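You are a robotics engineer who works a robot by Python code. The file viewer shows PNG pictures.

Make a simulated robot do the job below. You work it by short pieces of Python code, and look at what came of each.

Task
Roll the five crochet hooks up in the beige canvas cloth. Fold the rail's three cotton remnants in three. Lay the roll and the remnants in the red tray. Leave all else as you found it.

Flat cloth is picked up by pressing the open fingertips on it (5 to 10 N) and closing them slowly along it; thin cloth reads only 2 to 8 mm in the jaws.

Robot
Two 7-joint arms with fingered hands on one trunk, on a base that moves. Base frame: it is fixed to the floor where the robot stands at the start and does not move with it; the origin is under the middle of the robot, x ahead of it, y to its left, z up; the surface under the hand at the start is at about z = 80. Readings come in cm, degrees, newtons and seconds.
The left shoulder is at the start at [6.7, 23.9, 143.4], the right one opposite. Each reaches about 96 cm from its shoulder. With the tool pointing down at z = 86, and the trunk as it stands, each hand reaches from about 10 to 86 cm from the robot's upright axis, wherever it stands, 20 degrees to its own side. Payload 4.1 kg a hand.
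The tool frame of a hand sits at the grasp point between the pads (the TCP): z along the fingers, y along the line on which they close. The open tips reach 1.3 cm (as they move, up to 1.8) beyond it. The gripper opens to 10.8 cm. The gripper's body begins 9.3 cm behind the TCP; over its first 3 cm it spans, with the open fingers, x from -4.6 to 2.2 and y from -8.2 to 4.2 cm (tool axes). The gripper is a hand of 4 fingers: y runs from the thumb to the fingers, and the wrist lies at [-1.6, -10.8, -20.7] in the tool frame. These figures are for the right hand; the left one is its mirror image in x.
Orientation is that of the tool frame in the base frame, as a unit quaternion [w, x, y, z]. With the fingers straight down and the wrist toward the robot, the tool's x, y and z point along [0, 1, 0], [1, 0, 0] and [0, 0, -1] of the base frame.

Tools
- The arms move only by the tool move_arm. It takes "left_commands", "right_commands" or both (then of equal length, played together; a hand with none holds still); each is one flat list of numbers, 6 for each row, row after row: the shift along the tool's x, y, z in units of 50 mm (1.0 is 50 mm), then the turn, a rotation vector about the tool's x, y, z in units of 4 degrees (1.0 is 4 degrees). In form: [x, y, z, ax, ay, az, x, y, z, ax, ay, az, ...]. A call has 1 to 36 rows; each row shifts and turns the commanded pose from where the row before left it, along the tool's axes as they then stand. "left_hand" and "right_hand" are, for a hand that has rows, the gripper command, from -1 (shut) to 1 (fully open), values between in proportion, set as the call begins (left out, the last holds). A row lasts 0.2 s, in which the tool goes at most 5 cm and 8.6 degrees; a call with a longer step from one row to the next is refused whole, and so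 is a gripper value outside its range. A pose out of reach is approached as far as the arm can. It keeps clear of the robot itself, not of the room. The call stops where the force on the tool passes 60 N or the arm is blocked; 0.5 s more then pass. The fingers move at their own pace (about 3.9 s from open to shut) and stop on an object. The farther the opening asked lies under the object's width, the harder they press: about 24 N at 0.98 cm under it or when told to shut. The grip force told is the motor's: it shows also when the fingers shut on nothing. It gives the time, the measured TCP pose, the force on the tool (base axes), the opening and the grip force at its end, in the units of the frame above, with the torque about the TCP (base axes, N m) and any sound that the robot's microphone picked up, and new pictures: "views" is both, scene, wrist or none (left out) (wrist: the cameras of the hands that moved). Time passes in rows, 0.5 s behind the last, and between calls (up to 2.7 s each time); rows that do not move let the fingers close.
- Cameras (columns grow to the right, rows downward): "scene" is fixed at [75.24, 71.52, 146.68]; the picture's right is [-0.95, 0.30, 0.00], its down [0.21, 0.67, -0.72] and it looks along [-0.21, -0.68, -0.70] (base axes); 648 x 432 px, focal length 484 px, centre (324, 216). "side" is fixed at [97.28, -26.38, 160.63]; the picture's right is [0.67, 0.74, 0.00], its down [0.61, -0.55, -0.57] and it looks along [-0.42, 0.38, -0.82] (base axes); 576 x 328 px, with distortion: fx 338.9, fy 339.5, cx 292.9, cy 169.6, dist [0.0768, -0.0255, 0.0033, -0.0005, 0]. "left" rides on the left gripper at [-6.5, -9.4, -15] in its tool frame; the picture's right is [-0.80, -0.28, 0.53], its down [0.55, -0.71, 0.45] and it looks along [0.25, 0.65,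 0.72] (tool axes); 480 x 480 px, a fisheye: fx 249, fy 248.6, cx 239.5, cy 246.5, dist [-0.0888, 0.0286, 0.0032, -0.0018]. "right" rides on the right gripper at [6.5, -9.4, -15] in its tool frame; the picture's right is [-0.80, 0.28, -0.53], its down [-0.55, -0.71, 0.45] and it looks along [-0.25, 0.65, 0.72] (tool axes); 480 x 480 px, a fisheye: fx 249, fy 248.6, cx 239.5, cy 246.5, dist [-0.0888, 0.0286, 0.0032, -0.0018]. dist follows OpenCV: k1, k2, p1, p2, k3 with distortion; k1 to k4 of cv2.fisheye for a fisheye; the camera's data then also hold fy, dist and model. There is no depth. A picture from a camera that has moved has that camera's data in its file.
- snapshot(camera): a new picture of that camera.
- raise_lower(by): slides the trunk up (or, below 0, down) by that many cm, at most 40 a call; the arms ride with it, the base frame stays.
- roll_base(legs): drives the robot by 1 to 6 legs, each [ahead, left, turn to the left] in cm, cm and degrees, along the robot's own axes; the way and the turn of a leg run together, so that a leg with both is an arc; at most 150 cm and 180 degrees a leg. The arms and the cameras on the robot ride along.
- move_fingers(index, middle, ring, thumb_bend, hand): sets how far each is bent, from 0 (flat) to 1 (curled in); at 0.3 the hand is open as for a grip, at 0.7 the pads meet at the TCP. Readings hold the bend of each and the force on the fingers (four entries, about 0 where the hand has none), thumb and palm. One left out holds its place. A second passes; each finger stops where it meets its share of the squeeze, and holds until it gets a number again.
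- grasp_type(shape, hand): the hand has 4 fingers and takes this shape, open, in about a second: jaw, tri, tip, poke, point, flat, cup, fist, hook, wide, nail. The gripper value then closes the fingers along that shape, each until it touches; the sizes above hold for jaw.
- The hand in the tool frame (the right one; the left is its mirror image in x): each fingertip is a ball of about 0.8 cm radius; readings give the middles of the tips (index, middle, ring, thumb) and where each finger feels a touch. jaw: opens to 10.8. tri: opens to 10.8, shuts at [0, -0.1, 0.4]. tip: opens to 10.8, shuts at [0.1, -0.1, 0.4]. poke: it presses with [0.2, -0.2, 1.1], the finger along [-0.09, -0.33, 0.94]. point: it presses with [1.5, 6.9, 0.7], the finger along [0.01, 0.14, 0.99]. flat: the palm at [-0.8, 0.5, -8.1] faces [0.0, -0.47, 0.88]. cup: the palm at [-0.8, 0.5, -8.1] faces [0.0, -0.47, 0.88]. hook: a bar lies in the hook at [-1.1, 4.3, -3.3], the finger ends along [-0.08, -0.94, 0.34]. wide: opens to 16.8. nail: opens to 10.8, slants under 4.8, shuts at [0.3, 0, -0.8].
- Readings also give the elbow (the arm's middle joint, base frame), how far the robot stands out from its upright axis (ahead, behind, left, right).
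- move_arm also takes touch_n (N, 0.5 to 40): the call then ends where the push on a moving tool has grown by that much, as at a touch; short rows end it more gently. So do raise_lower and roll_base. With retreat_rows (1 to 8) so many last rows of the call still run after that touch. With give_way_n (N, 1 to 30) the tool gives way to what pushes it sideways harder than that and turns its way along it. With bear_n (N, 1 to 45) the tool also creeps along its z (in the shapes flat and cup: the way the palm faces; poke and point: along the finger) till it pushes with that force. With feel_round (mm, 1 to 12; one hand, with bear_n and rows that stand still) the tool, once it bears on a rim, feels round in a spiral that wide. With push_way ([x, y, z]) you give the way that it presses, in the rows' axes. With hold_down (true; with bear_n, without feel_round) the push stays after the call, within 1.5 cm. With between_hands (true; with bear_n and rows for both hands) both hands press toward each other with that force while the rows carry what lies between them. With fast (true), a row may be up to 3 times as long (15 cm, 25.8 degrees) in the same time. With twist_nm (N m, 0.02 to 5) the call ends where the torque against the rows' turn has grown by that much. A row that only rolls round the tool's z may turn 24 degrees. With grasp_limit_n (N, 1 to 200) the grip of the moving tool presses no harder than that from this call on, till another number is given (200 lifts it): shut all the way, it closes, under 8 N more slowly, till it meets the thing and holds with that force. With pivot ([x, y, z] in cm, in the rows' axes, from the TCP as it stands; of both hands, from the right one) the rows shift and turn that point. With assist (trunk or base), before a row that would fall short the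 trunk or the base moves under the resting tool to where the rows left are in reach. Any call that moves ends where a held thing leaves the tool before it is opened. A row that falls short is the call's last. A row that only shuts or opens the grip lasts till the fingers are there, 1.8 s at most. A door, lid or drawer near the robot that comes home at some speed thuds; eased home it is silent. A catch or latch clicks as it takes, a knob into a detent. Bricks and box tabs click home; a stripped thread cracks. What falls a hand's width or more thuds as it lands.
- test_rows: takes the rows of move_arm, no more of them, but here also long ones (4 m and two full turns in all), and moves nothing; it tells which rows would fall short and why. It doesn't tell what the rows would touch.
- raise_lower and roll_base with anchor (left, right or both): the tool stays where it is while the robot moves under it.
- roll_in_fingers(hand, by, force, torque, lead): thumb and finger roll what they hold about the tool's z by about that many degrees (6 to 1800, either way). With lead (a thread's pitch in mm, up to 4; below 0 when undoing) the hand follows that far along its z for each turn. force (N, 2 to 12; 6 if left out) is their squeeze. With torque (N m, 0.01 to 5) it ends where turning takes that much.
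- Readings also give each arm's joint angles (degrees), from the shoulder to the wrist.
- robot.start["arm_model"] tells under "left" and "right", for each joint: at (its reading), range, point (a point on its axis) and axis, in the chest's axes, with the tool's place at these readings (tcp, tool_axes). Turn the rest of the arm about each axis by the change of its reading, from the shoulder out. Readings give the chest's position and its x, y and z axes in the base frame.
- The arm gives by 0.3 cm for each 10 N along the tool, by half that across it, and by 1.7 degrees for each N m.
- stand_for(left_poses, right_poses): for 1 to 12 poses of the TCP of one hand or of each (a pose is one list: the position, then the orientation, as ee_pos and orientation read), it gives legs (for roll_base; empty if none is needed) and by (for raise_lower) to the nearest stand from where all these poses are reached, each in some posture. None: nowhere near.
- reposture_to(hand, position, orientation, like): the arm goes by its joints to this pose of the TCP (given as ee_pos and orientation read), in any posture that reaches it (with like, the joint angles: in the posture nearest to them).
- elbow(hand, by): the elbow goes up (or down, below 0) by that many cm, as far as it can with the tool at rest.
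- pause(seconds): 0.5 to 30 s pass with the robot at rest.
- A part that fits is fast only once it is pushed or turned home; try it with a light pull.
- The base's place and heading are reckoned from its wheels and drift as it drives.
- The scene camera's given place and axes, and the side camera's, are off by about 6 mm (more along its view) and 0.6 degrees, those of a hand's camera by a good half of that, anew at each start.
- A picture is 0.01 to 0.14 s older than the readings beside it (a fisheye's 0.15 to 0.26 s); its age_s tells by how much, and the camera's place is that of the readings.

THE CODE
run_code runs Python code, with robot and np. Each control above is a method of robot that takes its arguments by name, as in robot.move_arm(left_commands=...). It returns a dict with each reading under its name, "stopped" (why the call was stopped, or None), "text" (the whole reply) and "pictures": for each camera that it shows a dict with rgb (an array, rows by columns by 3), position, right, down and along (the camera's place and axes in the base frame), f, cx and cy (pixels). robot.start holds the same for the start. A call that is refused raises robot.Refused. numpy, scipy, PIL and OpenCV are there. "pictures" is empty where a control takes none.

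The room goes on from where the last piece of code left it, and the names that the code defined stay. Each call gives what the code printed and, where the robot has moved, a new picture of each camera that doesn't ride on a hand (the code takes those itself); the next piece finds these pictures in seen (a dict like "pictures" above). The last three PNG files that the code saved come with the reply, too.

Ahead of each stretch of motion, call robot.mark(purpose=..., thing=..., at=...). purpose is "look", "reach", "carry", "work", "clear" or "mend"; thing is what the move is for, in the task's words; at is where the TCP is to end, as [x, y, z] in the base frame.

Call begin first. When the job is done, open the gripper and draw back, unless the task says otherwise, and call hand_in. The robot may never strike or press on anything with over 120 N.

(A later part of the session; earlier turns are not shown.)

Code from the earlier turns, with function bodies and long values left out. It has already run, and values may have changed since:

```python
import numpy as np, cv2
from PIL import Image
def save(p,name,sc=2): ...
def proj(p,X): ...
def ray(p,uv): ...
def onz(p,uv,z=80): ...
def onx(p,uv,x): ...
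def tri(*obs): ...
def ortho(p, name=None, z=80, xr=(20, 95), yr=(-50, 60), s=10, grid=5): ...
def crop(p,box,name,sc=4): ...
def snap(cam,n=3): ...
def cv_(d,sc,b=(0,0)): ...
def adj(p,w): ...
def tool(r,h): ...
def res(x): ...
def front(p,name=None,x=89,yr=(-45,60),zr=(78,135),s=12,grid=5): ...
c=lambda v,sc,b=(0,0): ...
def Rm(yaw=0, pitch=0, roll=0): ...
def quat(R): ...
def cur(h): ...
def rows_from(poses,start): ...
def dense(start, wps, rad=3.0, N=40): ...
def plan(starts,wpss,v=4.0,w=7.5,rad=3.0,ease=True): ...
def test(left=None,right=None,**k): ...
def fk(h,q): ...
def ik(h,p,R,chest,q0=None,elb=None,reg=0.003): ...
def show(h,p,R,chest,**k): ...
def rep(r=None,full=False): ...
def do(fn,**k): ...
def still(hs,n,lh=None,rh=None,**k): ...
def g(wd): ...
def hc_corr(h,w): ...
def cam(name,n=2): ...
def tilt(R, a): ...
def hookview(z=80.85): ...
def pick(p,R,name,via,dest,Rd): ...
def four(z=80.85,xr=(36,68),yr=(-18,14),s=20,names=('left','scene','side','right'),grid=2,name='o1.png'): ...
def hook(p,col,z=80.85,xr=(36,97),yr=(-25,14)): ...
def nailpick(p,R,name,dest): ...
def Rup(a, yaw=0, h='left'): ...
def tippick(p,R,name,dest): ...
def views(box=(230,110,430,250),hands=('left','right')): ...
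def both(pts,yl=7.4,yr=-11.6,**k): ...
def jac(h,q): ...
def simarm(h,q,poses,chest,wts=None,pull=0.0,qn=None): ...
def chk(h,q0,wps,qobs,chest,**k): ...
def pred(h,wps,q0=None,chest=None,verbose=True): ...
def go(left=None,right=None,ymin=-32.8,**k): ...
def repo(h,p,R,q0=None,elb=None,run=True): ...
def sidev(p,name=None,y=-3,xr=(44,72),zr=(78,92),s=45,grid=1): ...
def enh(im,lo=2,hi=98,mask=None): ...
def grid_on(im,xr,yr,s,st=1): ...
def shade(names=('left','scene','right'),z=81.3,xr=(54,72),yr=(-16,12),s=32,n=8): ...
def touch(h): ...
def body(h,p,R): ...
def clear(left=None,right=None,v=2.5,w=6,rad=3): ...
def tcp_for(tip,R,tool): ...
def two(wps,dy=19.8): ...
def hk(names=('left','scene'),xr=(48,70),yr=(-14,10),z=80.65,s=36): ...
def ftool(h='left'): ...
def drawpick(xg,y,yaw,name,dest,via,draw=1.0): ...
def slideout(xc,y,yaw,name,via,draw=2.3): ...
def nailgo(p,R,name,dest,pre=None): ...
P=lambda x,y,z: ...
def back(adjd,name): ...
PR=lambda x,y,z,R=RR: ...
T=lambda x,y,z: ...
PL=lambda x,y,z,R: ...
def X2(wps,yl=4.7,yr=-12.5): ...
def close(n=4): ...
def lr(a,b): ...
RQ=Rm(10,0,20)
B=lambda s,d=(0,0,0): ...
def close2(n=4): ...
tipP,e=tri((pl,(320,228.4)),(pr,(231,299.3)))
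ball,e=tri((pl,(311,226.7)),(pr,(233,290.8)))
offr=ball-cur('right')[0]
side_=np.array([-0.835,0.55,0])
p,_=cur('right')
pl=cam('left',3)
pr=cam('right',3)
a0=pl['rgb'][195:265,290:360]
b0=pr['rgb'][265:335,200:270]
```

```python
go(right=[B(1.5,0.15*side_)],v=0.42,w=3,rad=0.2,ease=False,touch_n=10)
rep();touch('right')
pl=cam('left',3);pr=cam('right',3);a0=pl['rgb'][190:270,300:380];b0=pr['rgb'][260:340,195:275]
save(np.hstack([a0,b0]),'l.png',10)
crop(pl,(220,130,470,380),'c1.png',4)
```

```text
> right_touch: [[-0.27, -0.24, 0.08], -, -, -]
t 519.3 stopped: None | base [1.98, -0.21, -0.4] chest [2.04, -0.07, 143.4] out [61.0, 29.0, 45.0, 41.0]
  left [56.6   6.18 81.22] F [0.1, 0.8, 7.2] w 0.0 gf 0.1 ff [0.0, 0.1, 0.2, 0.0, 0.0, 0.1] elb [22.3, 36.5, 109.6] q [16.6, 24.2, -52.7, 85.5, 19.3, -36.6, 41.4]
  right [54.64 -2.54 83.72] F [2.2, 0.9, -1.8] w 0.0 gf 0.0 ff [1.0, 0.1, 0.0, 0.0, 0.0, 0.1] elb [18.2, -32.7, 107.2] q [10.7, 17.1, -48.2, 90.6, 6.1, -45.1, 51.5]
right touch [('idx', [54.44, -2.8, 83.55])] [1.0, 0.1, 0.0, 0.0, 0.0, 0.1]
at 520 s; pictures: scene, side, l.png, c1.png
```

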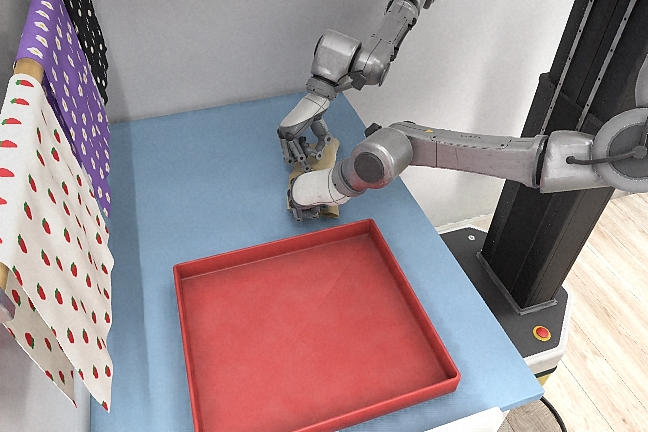

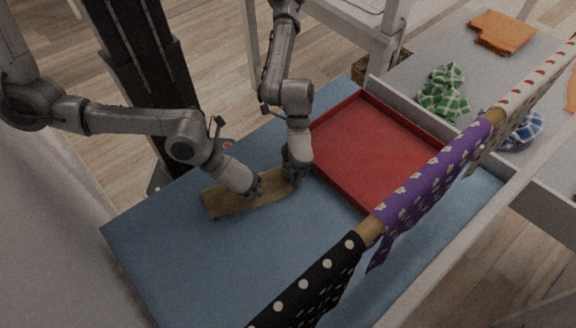

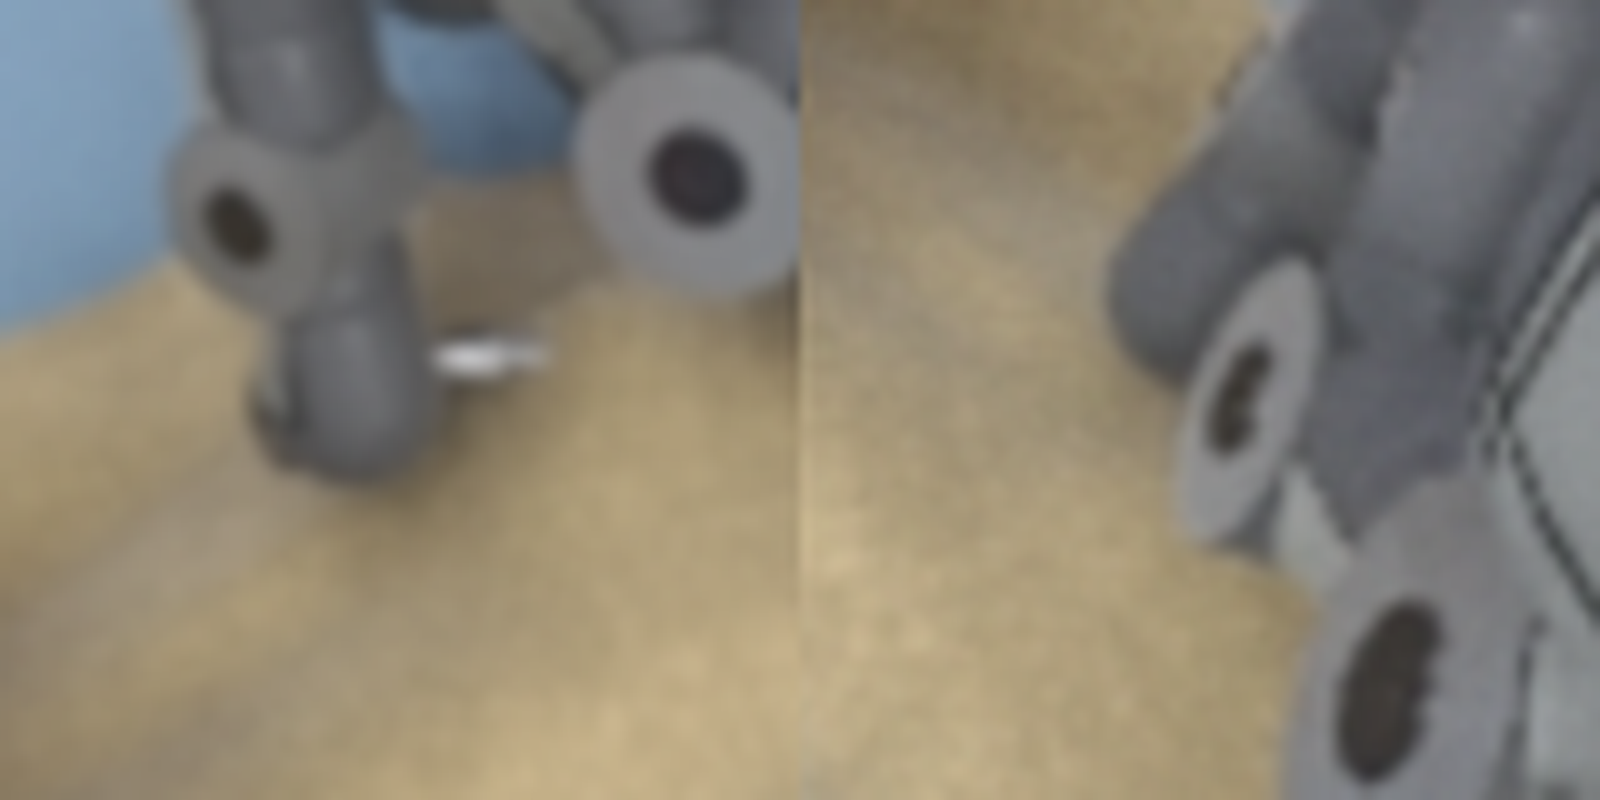

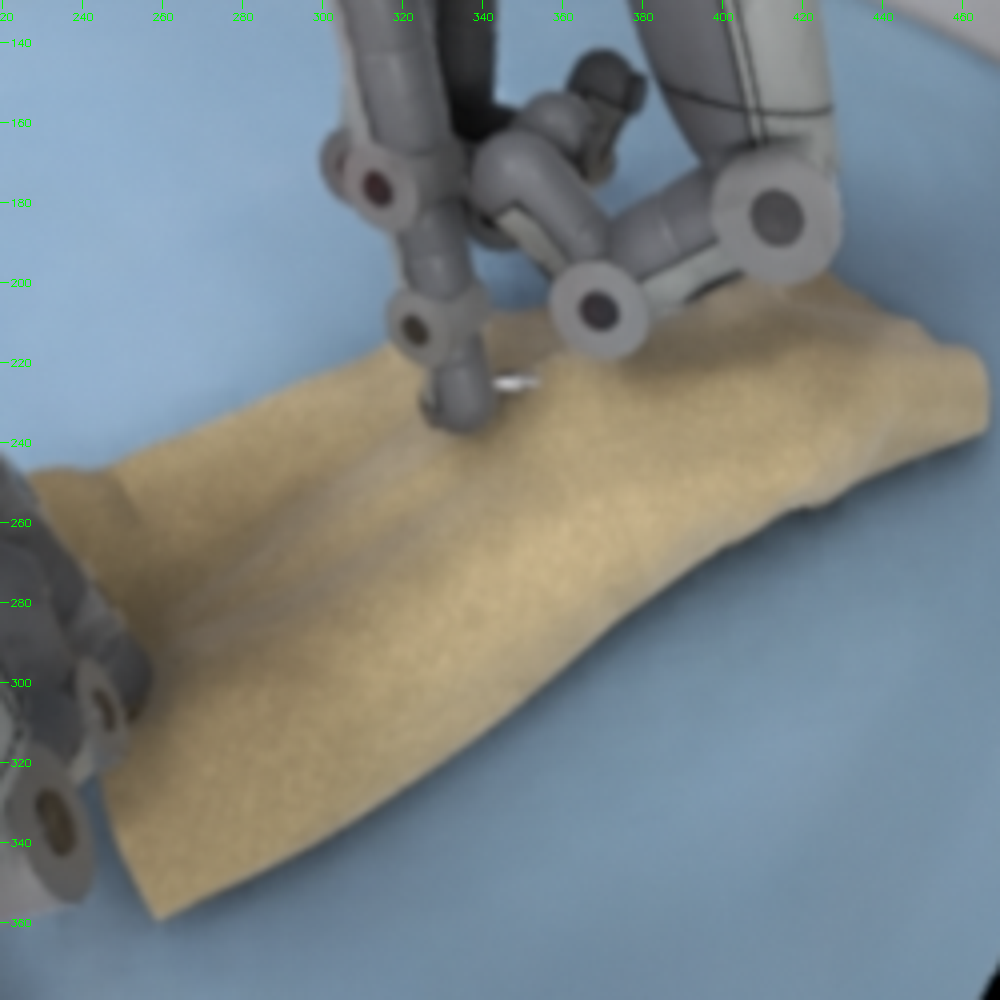

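```python
p,R_=cur('right');b0=p+offr;bt=R_.inv().apply(offr)
RQ2=Rm(0,0,18)
u2=np.array([-0.4,-0.91,-0.1])
wps=[(b0+1.4*u2-RQ2.apply(bt),RQ2)]
pred('right',wps);clear(None,wps)
robot.mark(purpose='mend',thing='crochet hook',at=[float(v) for v in wps[-1][0]])
go(right=wps,v=0.3,w=2.5,ease=False,touch_n=10,ymin=-33.0)
rep();touch('right')
pl=cam('left',3);pr=cam('right',3);a0=pl['rgb'][185:265,310:390];b0=pr['rgb'][260:340,195:275]
save(np.hstack([a0,b0]),'l.png',10)
crop(pl,(220,130,470,380),'c1.png',4)
```

```text
right q [  6.  13. -44.  91.  -6. -49.  58.] elbow [ 15. -30. 106.] elbow y range -32.2 -30.0 zmin 106.0 wrist y -12.6 -11.8 zmin 102.8
clear [6.  5.6]
t 521.5 stopped: None | base [1.98, -0.21, -0.4] chest [2.06, -0.07, 143.4] out [61.0, 29.0, 45.0, 38.0]
  left [56.62  6.17 81.08] F [3.1, 0.3, 7.0] w 0.0 gf 0.2 ff [0.1, 0.0, 0.0, 0.1, 0.0, 0.1] elb [22.3, 36.4, 109.6] q [16.6, 24.1, -52.7, 85.2, 19.2, -36.5, 41.4]
  right [54.03 -3.93 83.67] F [2.0, -0.5, -1.2] w 0.0 gf 0.1 ff [0.0, 0.0, 0.1, 0.0, 0.1, 0.1] elb [14.6, -29.9, 105.9] q [5.3, 12.2, -43.8, 91.3, -6.9, -49.7, 58.3]
right touch [] [0.0, 0.0, 0.1, 0.0, 0.1, 0.1]
at 522 s; pictures: scene, side, l.png, c1.png
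```

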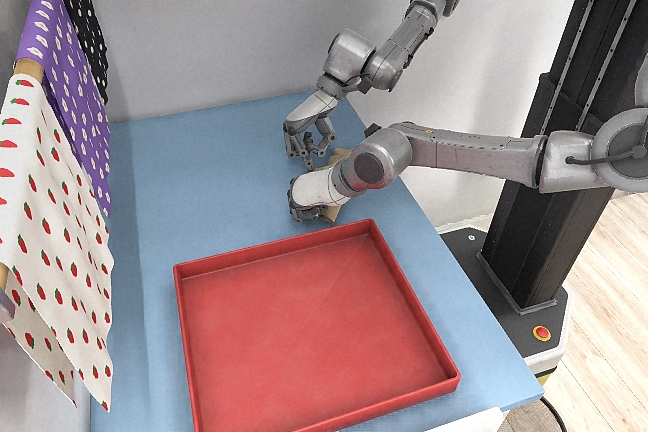

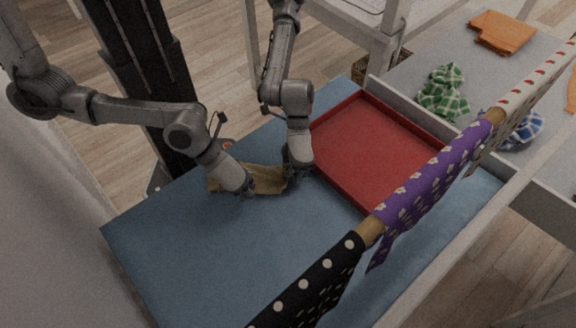

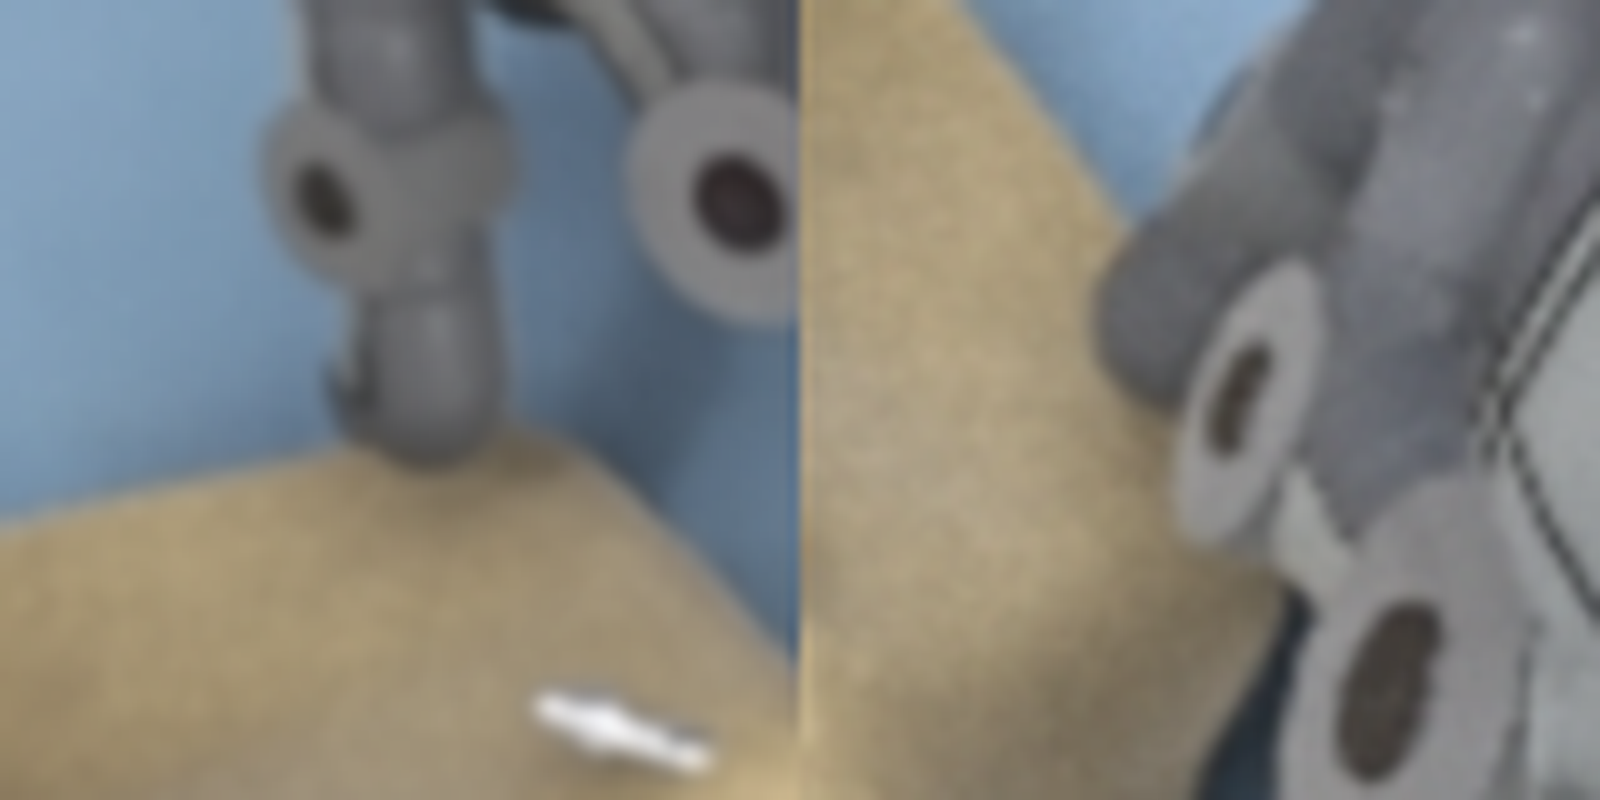

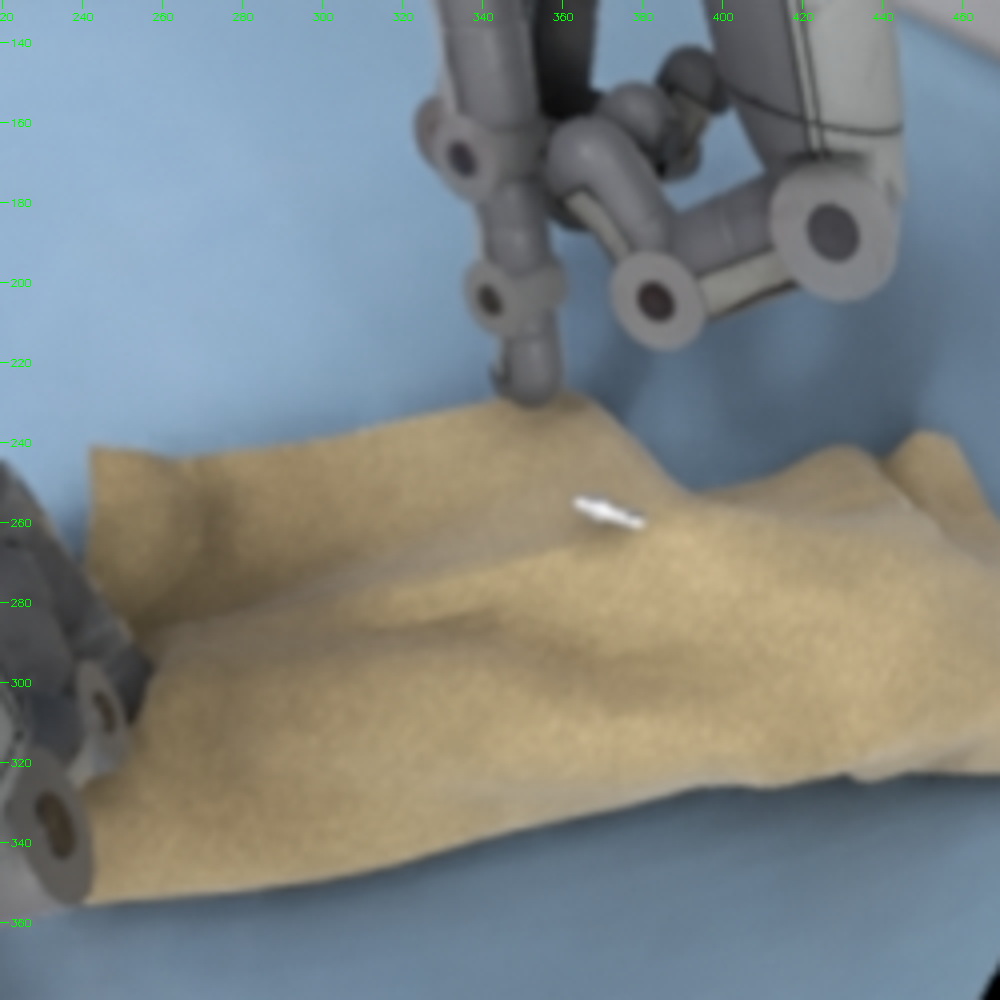

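```python
pl=cam('left',4);pr=cam('right',4);sd=cam('side',6);Sx=cam('scene',4)
ims=[ortho(p,None,z=81.5,xr=(34,64),yr=(-16,12),s=22,grid=2) for p in (pl,Sx,sd,pr)]
Image.fromarray(np.vstack([np.hstack(ims[:2]),np.hstack(ims[2:])])).save('o1.png')
save(np.hstack([pl['rgb'],pr['rgb']]),'l.png',2)
crop(pl,(345,235,395,275),'c1.png',20)
```

```text
at 522 s; pictures: o1.png, l.png, c1.png
```

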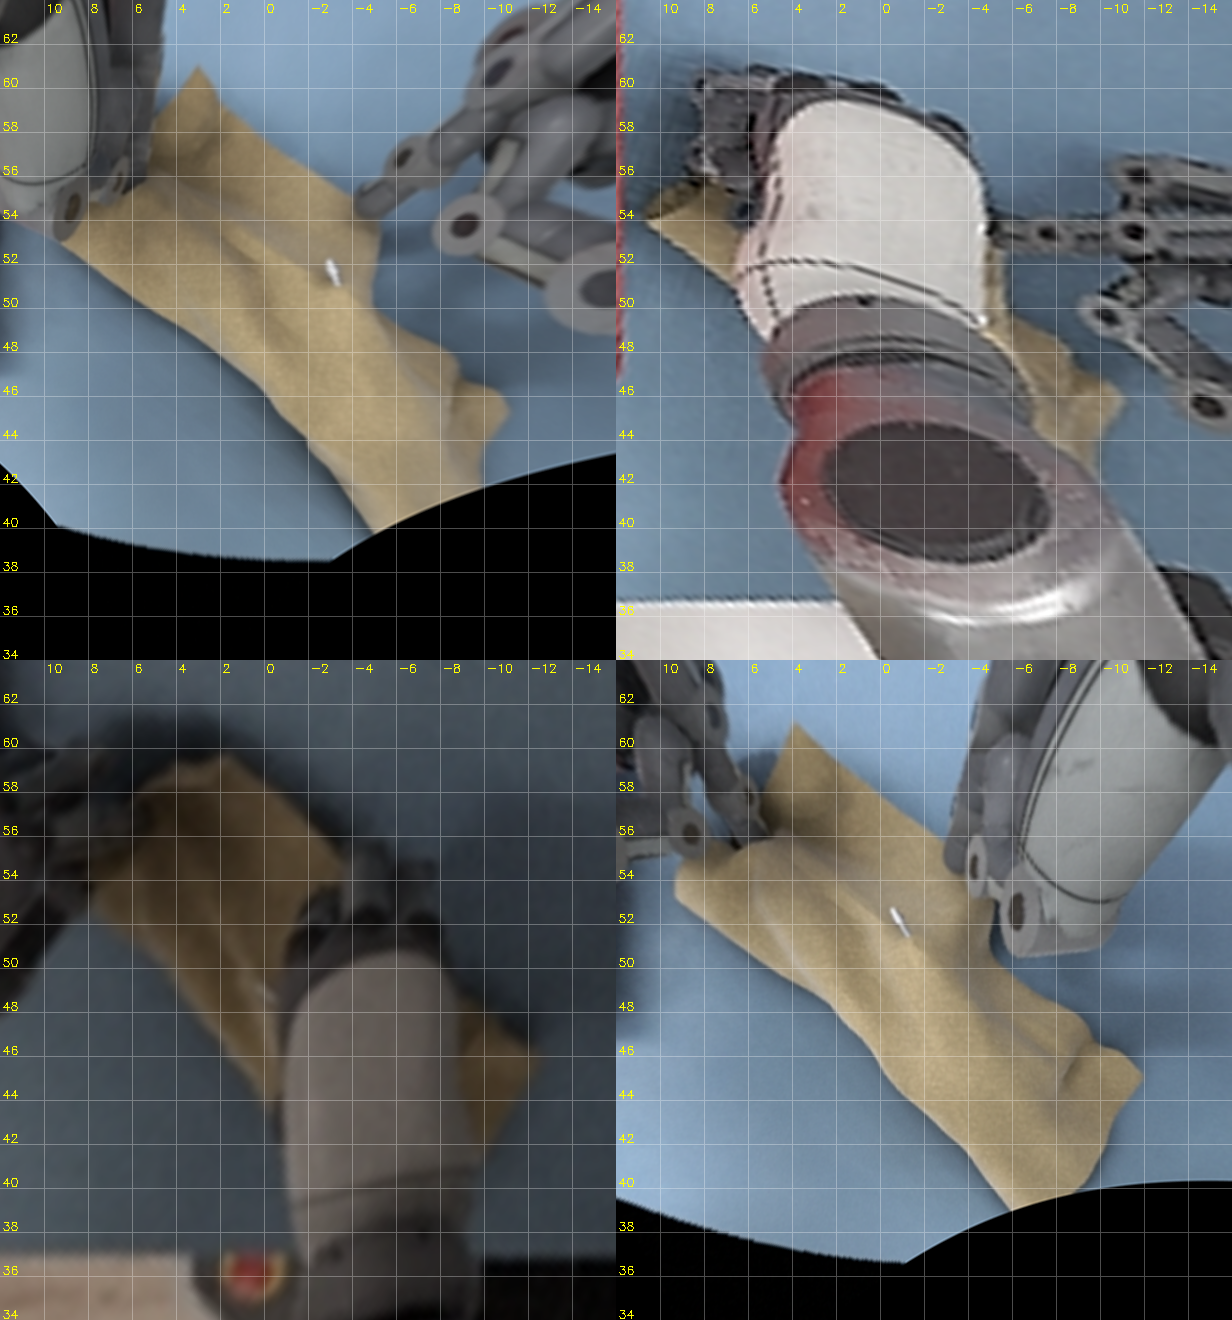

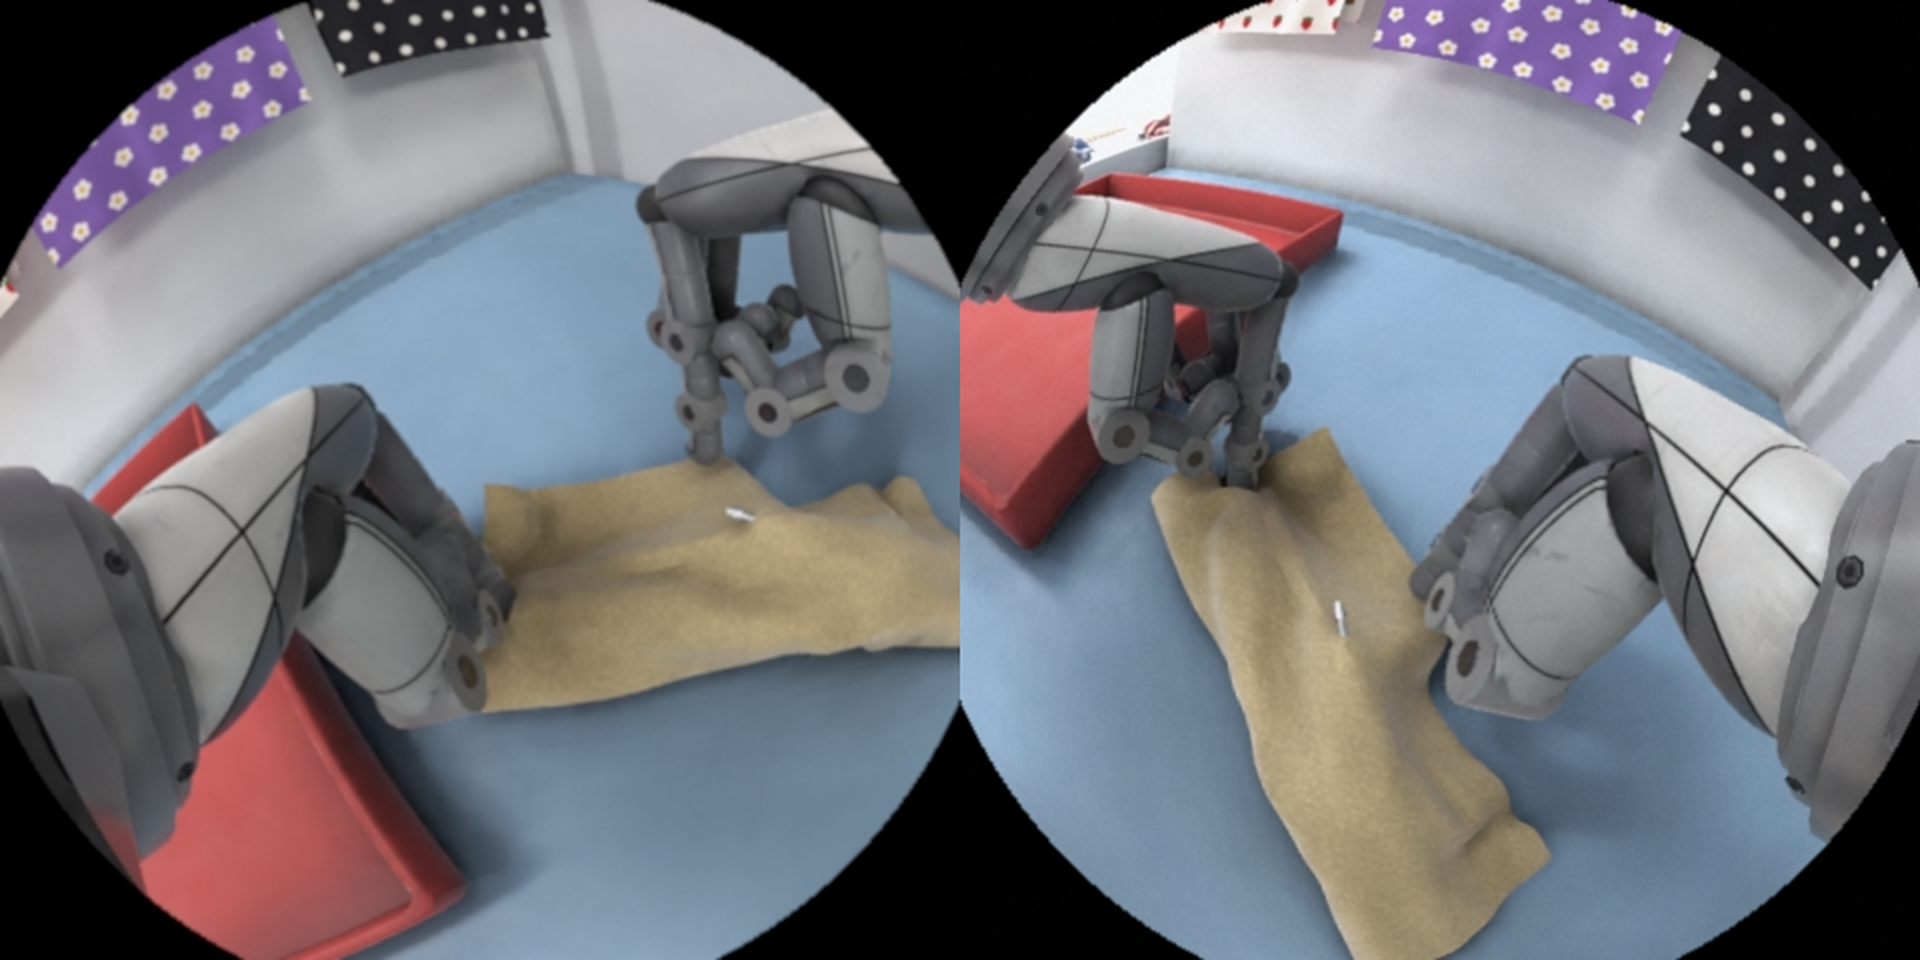

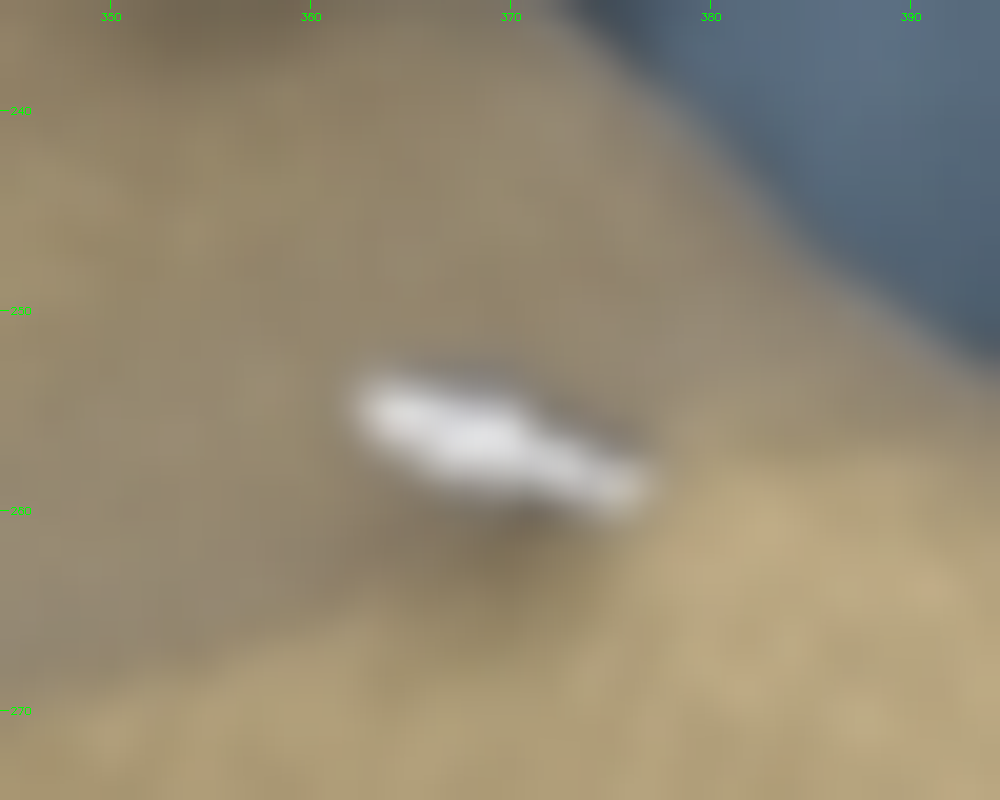

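```python
robot.mark(purpose='reach',thing='roll',at=[48.5,-1,88.5])
pL,RK=cur('left');pR,RQ2=cur('right')
RLe=Rm(-36,0,-4);RRe=Rm(-42,0,4)
Lw=[(pL+[0,0,3.5],RK),([55.0,6.2,88.5],RLe)]
Rw=[(pR+[-0.5,-0.5,3.5],RQ2),([42.0,-7.6,88.5],RRe)]
clear(Lw,Rw);pred('right',Rw);pred('left',Lw);print(test(Lw,Rw)['text'])
go(left=Lw,right=Rw,v=2.0,w=7,rad=2)
do('grasp_type',shape='tip',hand='left');do('grasp_type',shape='tip',hand='right')
rep(full=True)
pl=cam('left',4);pr=cam('right',4);sd=cam('side',6);Sx=cam('scene',4)
ims=[ortho(p,None,z=81.3,xr=(34,64),yr=(-16,12),s=22,grid=2) for p in (pl,Sx,sd,pr)]
Image.fromarray(np.vstack([np.hstack(ims[:2]),np.hstack(ims[2:])])).save('o1.png')
save(np.hstack([pl['rgb'],pr['rgb']]),'l.png',2)
```

```text
clear [5.8 5.7 4.8 4.  3.5 3.  2.7 2.4 2.1 2. ]
right q [-12.  -4. -44. 101. -46. -85.  82.] elbow [  3.2 -19.3 105.7] elbow y range -30.3 -19.3 zmin 105.1 wrist y -11.8 -2.6 zmin 104.3
left q [ 23.  31. -60. 101.  19. -50.  34.] elbow [ 25.7  40.4 112.9] elbow y range 37.0 40.4 zmin 109.8 wrist y 15.0 17.4 zmin 101.5
every row is in reach
left fingertips at the last pose, as now bent (base frame): [[54.6, 6.0, 88.0], [55.4, 7.6, 93.3], [56.1, 9.2, 94.0], [54.5, 6.2, 92.7]]
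right fingertips at the last pose, as now bent (base frame): [[42.1, -7.3, 88.1], [40.7, -8.3, 93.4], [39.3, -9.4, 94.1], [41.8, -7.1, 92.8]]
t 527.1 stopped: None | base [1.98, -0.21, -0.4] chest [2.1, -0.01, 143.32] out [59.0, 29.0, 48.0, 34.0]
  left [54.9   6.25 88.25] F [0.8, 0.4, -1.0] w 10.32 gf 0.0 ff [0.1, 0.1, 0.0, 0.0, 0.1, 0.0] elb [25.5, 40.5, 112.8] q [22.4, 31.7, -59.8, 101.6, 18.7, -50.5, 34.4]
     tips [[59.81, 2.69, 87.88], [55.41, 7.6, 93.28], [56.17, 9.29, 94.07], [50.35, 10.41, 88.05]] tool [[0.03, 6.07, 0.35], [1.0, -0.4, -5.12], [2.75, -0.78, -6.05], [0.71, -6.12, 0.17]] [0.3, 0.93, 0.95, 0.32]
  right [41.95 -7.6  88.43] F [2.0, -0.1, -0.2] w 10.23 gf 0.1 ff [0.1, 0.1, 0.0, 0.0, 0.0, 0.1] elb [9.3, -27.3, 105.1] q [-1.6, 8.8, -57.0, 103.8, -33.8, -96.6, 96.4]
     tips [[46.45, -11.43, 87.97], [40.72, -8.36, 93.49], [39.27, -9.4, 94.11], [37.24, -4.28, 88.06]] tool [[0.14, 5.91, 0.46], [-1.03, -0.41, -5.15], [-2.72, -0.79, -5.89], [-0.71, -5.72, 0.33]] [0.31, 0.93, 0.95, 0.33]
at 527 s; pictures: scene, side, o1.png, l.png
```

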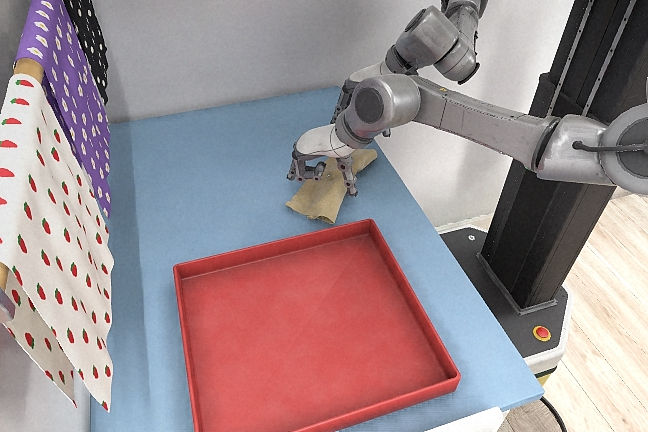

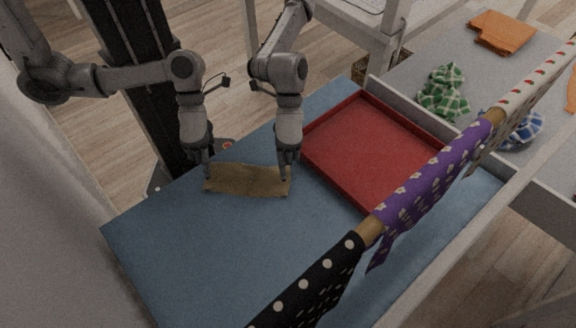

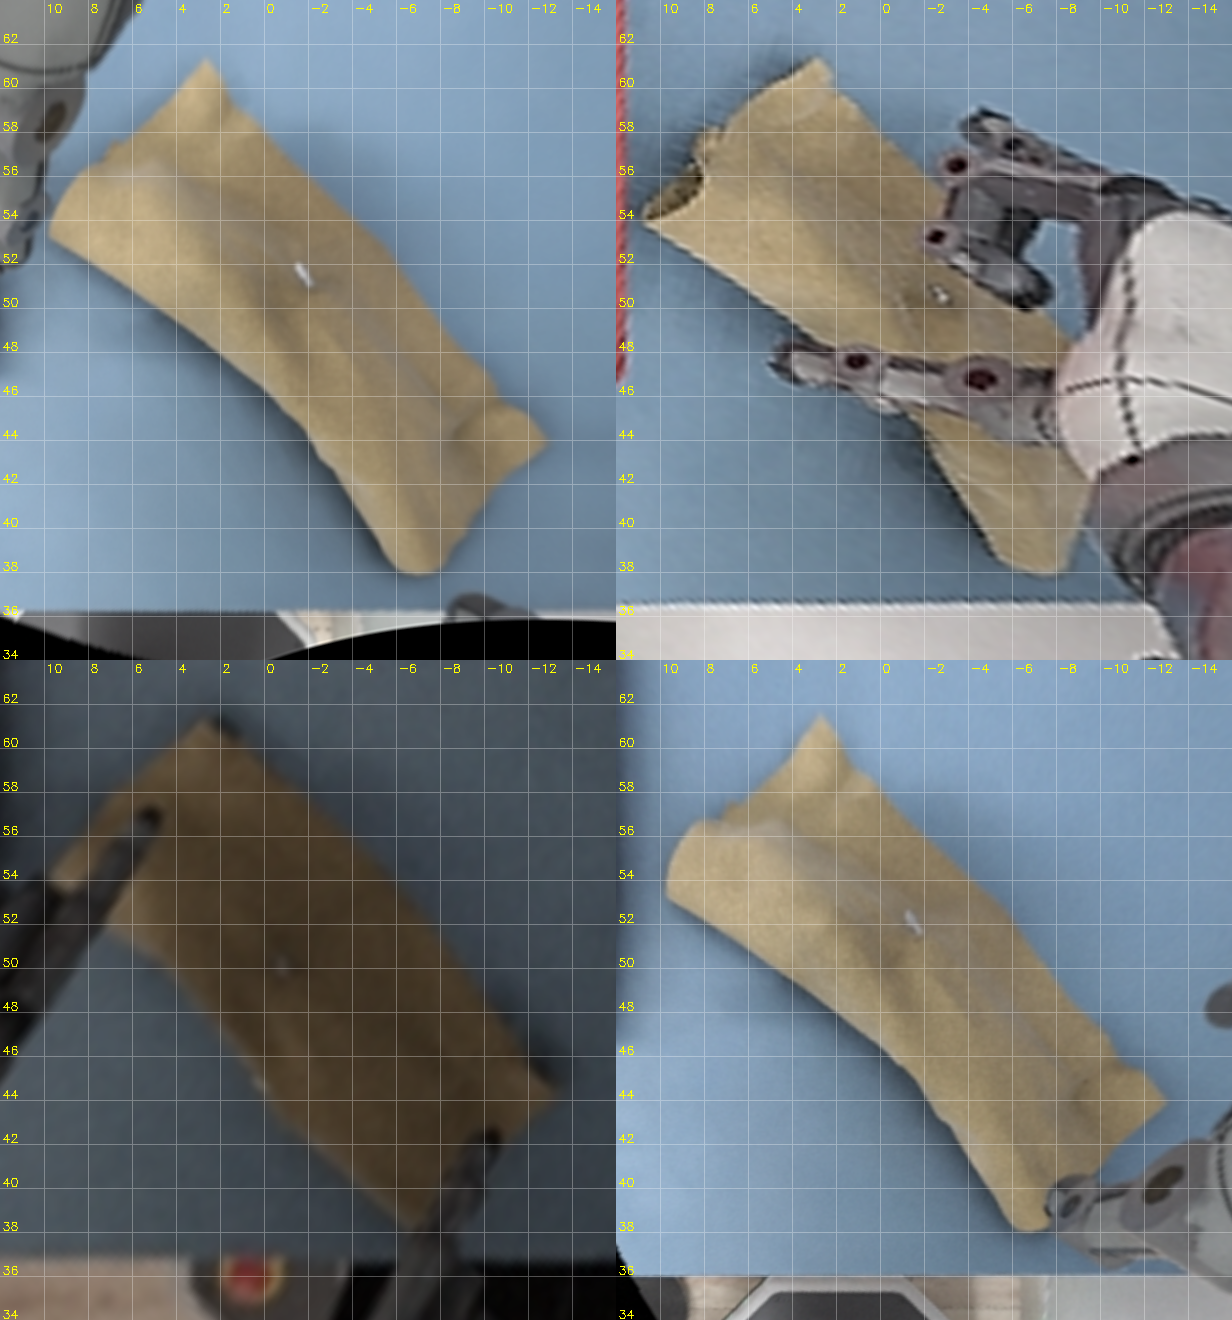

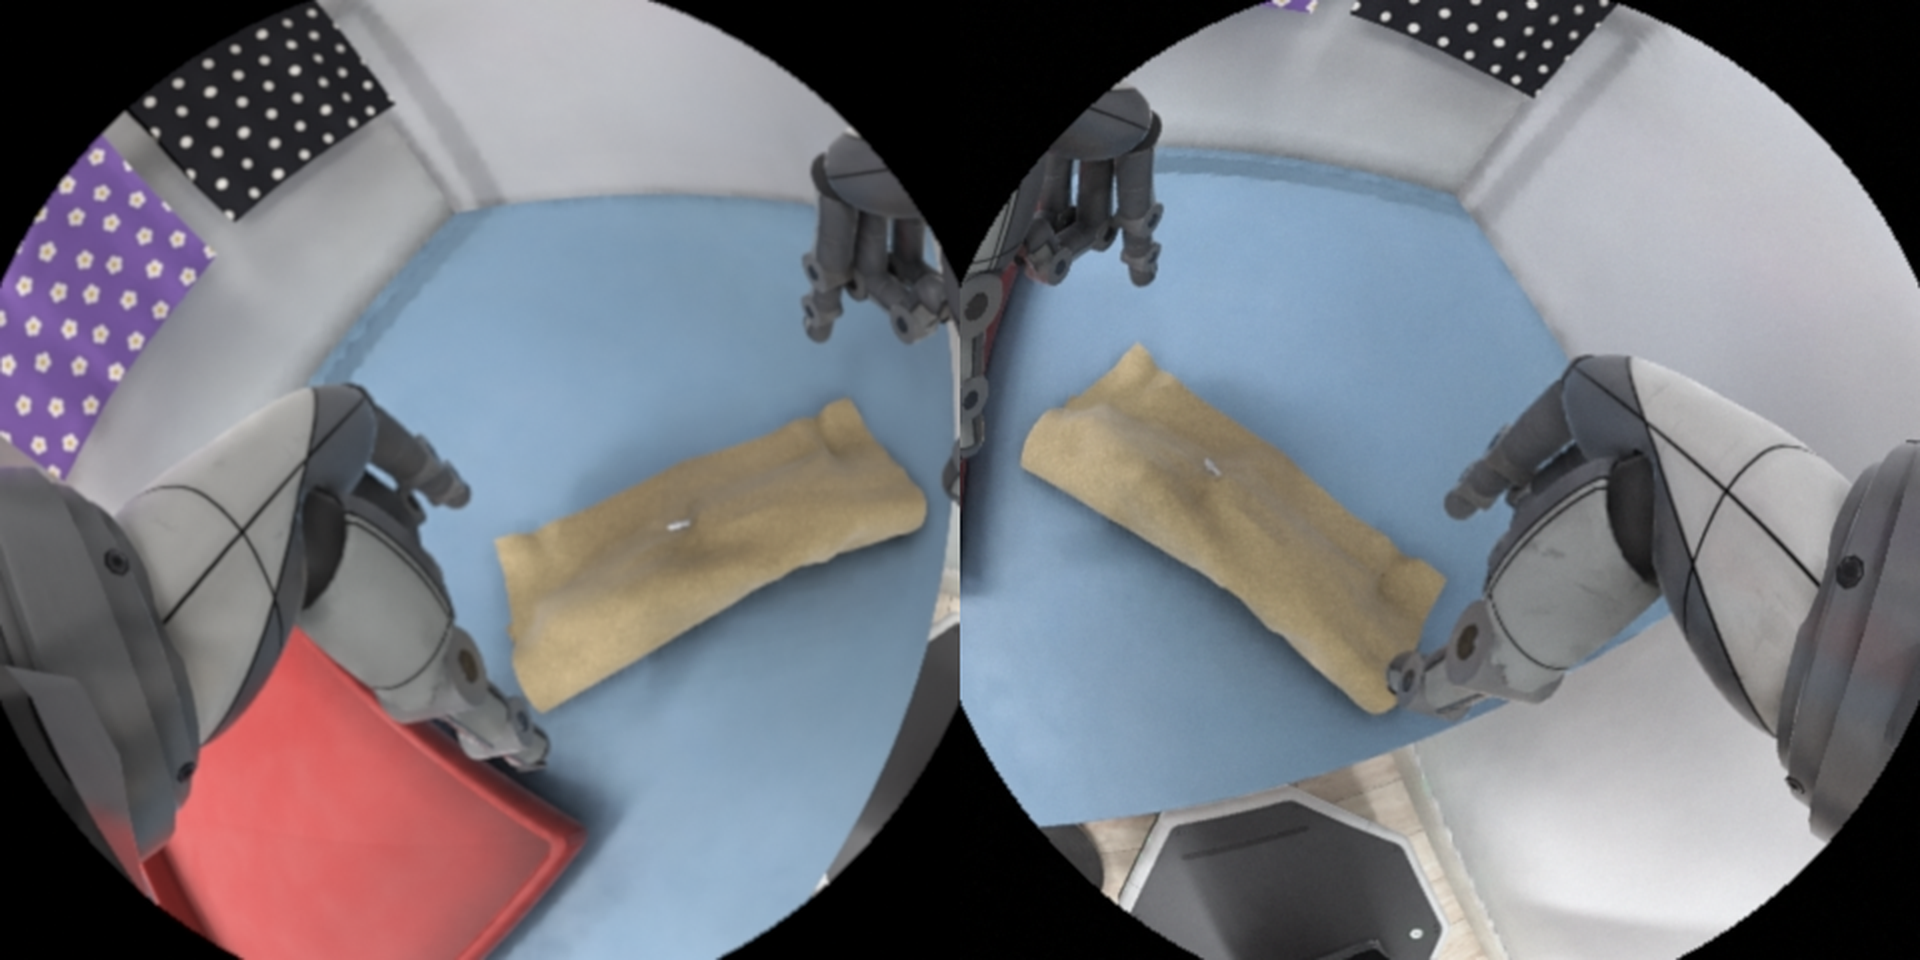

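```python
Sx=cam('scene',10);crop(Sx,(282,180,352,230),'c1.png',15)
pl=cam('left',6);pr=cam('right',6)
crop(pl,(230,240,340,365),'c2.png',8)
a=Image.fromarray(pl['rgb'][190:300,370:480]).resize((880,880),Image.BICUBIC);b=Image.fromarray(pr['rgb'][260:370,140:250]).resize((880,880),Image.BICUBIC)
Image.fromarray(np.hstack([np.array(a),np.array(b)])).save('l.png')
```

```text
at 527 s; pictures: c1.png, c2.png, l.png
```

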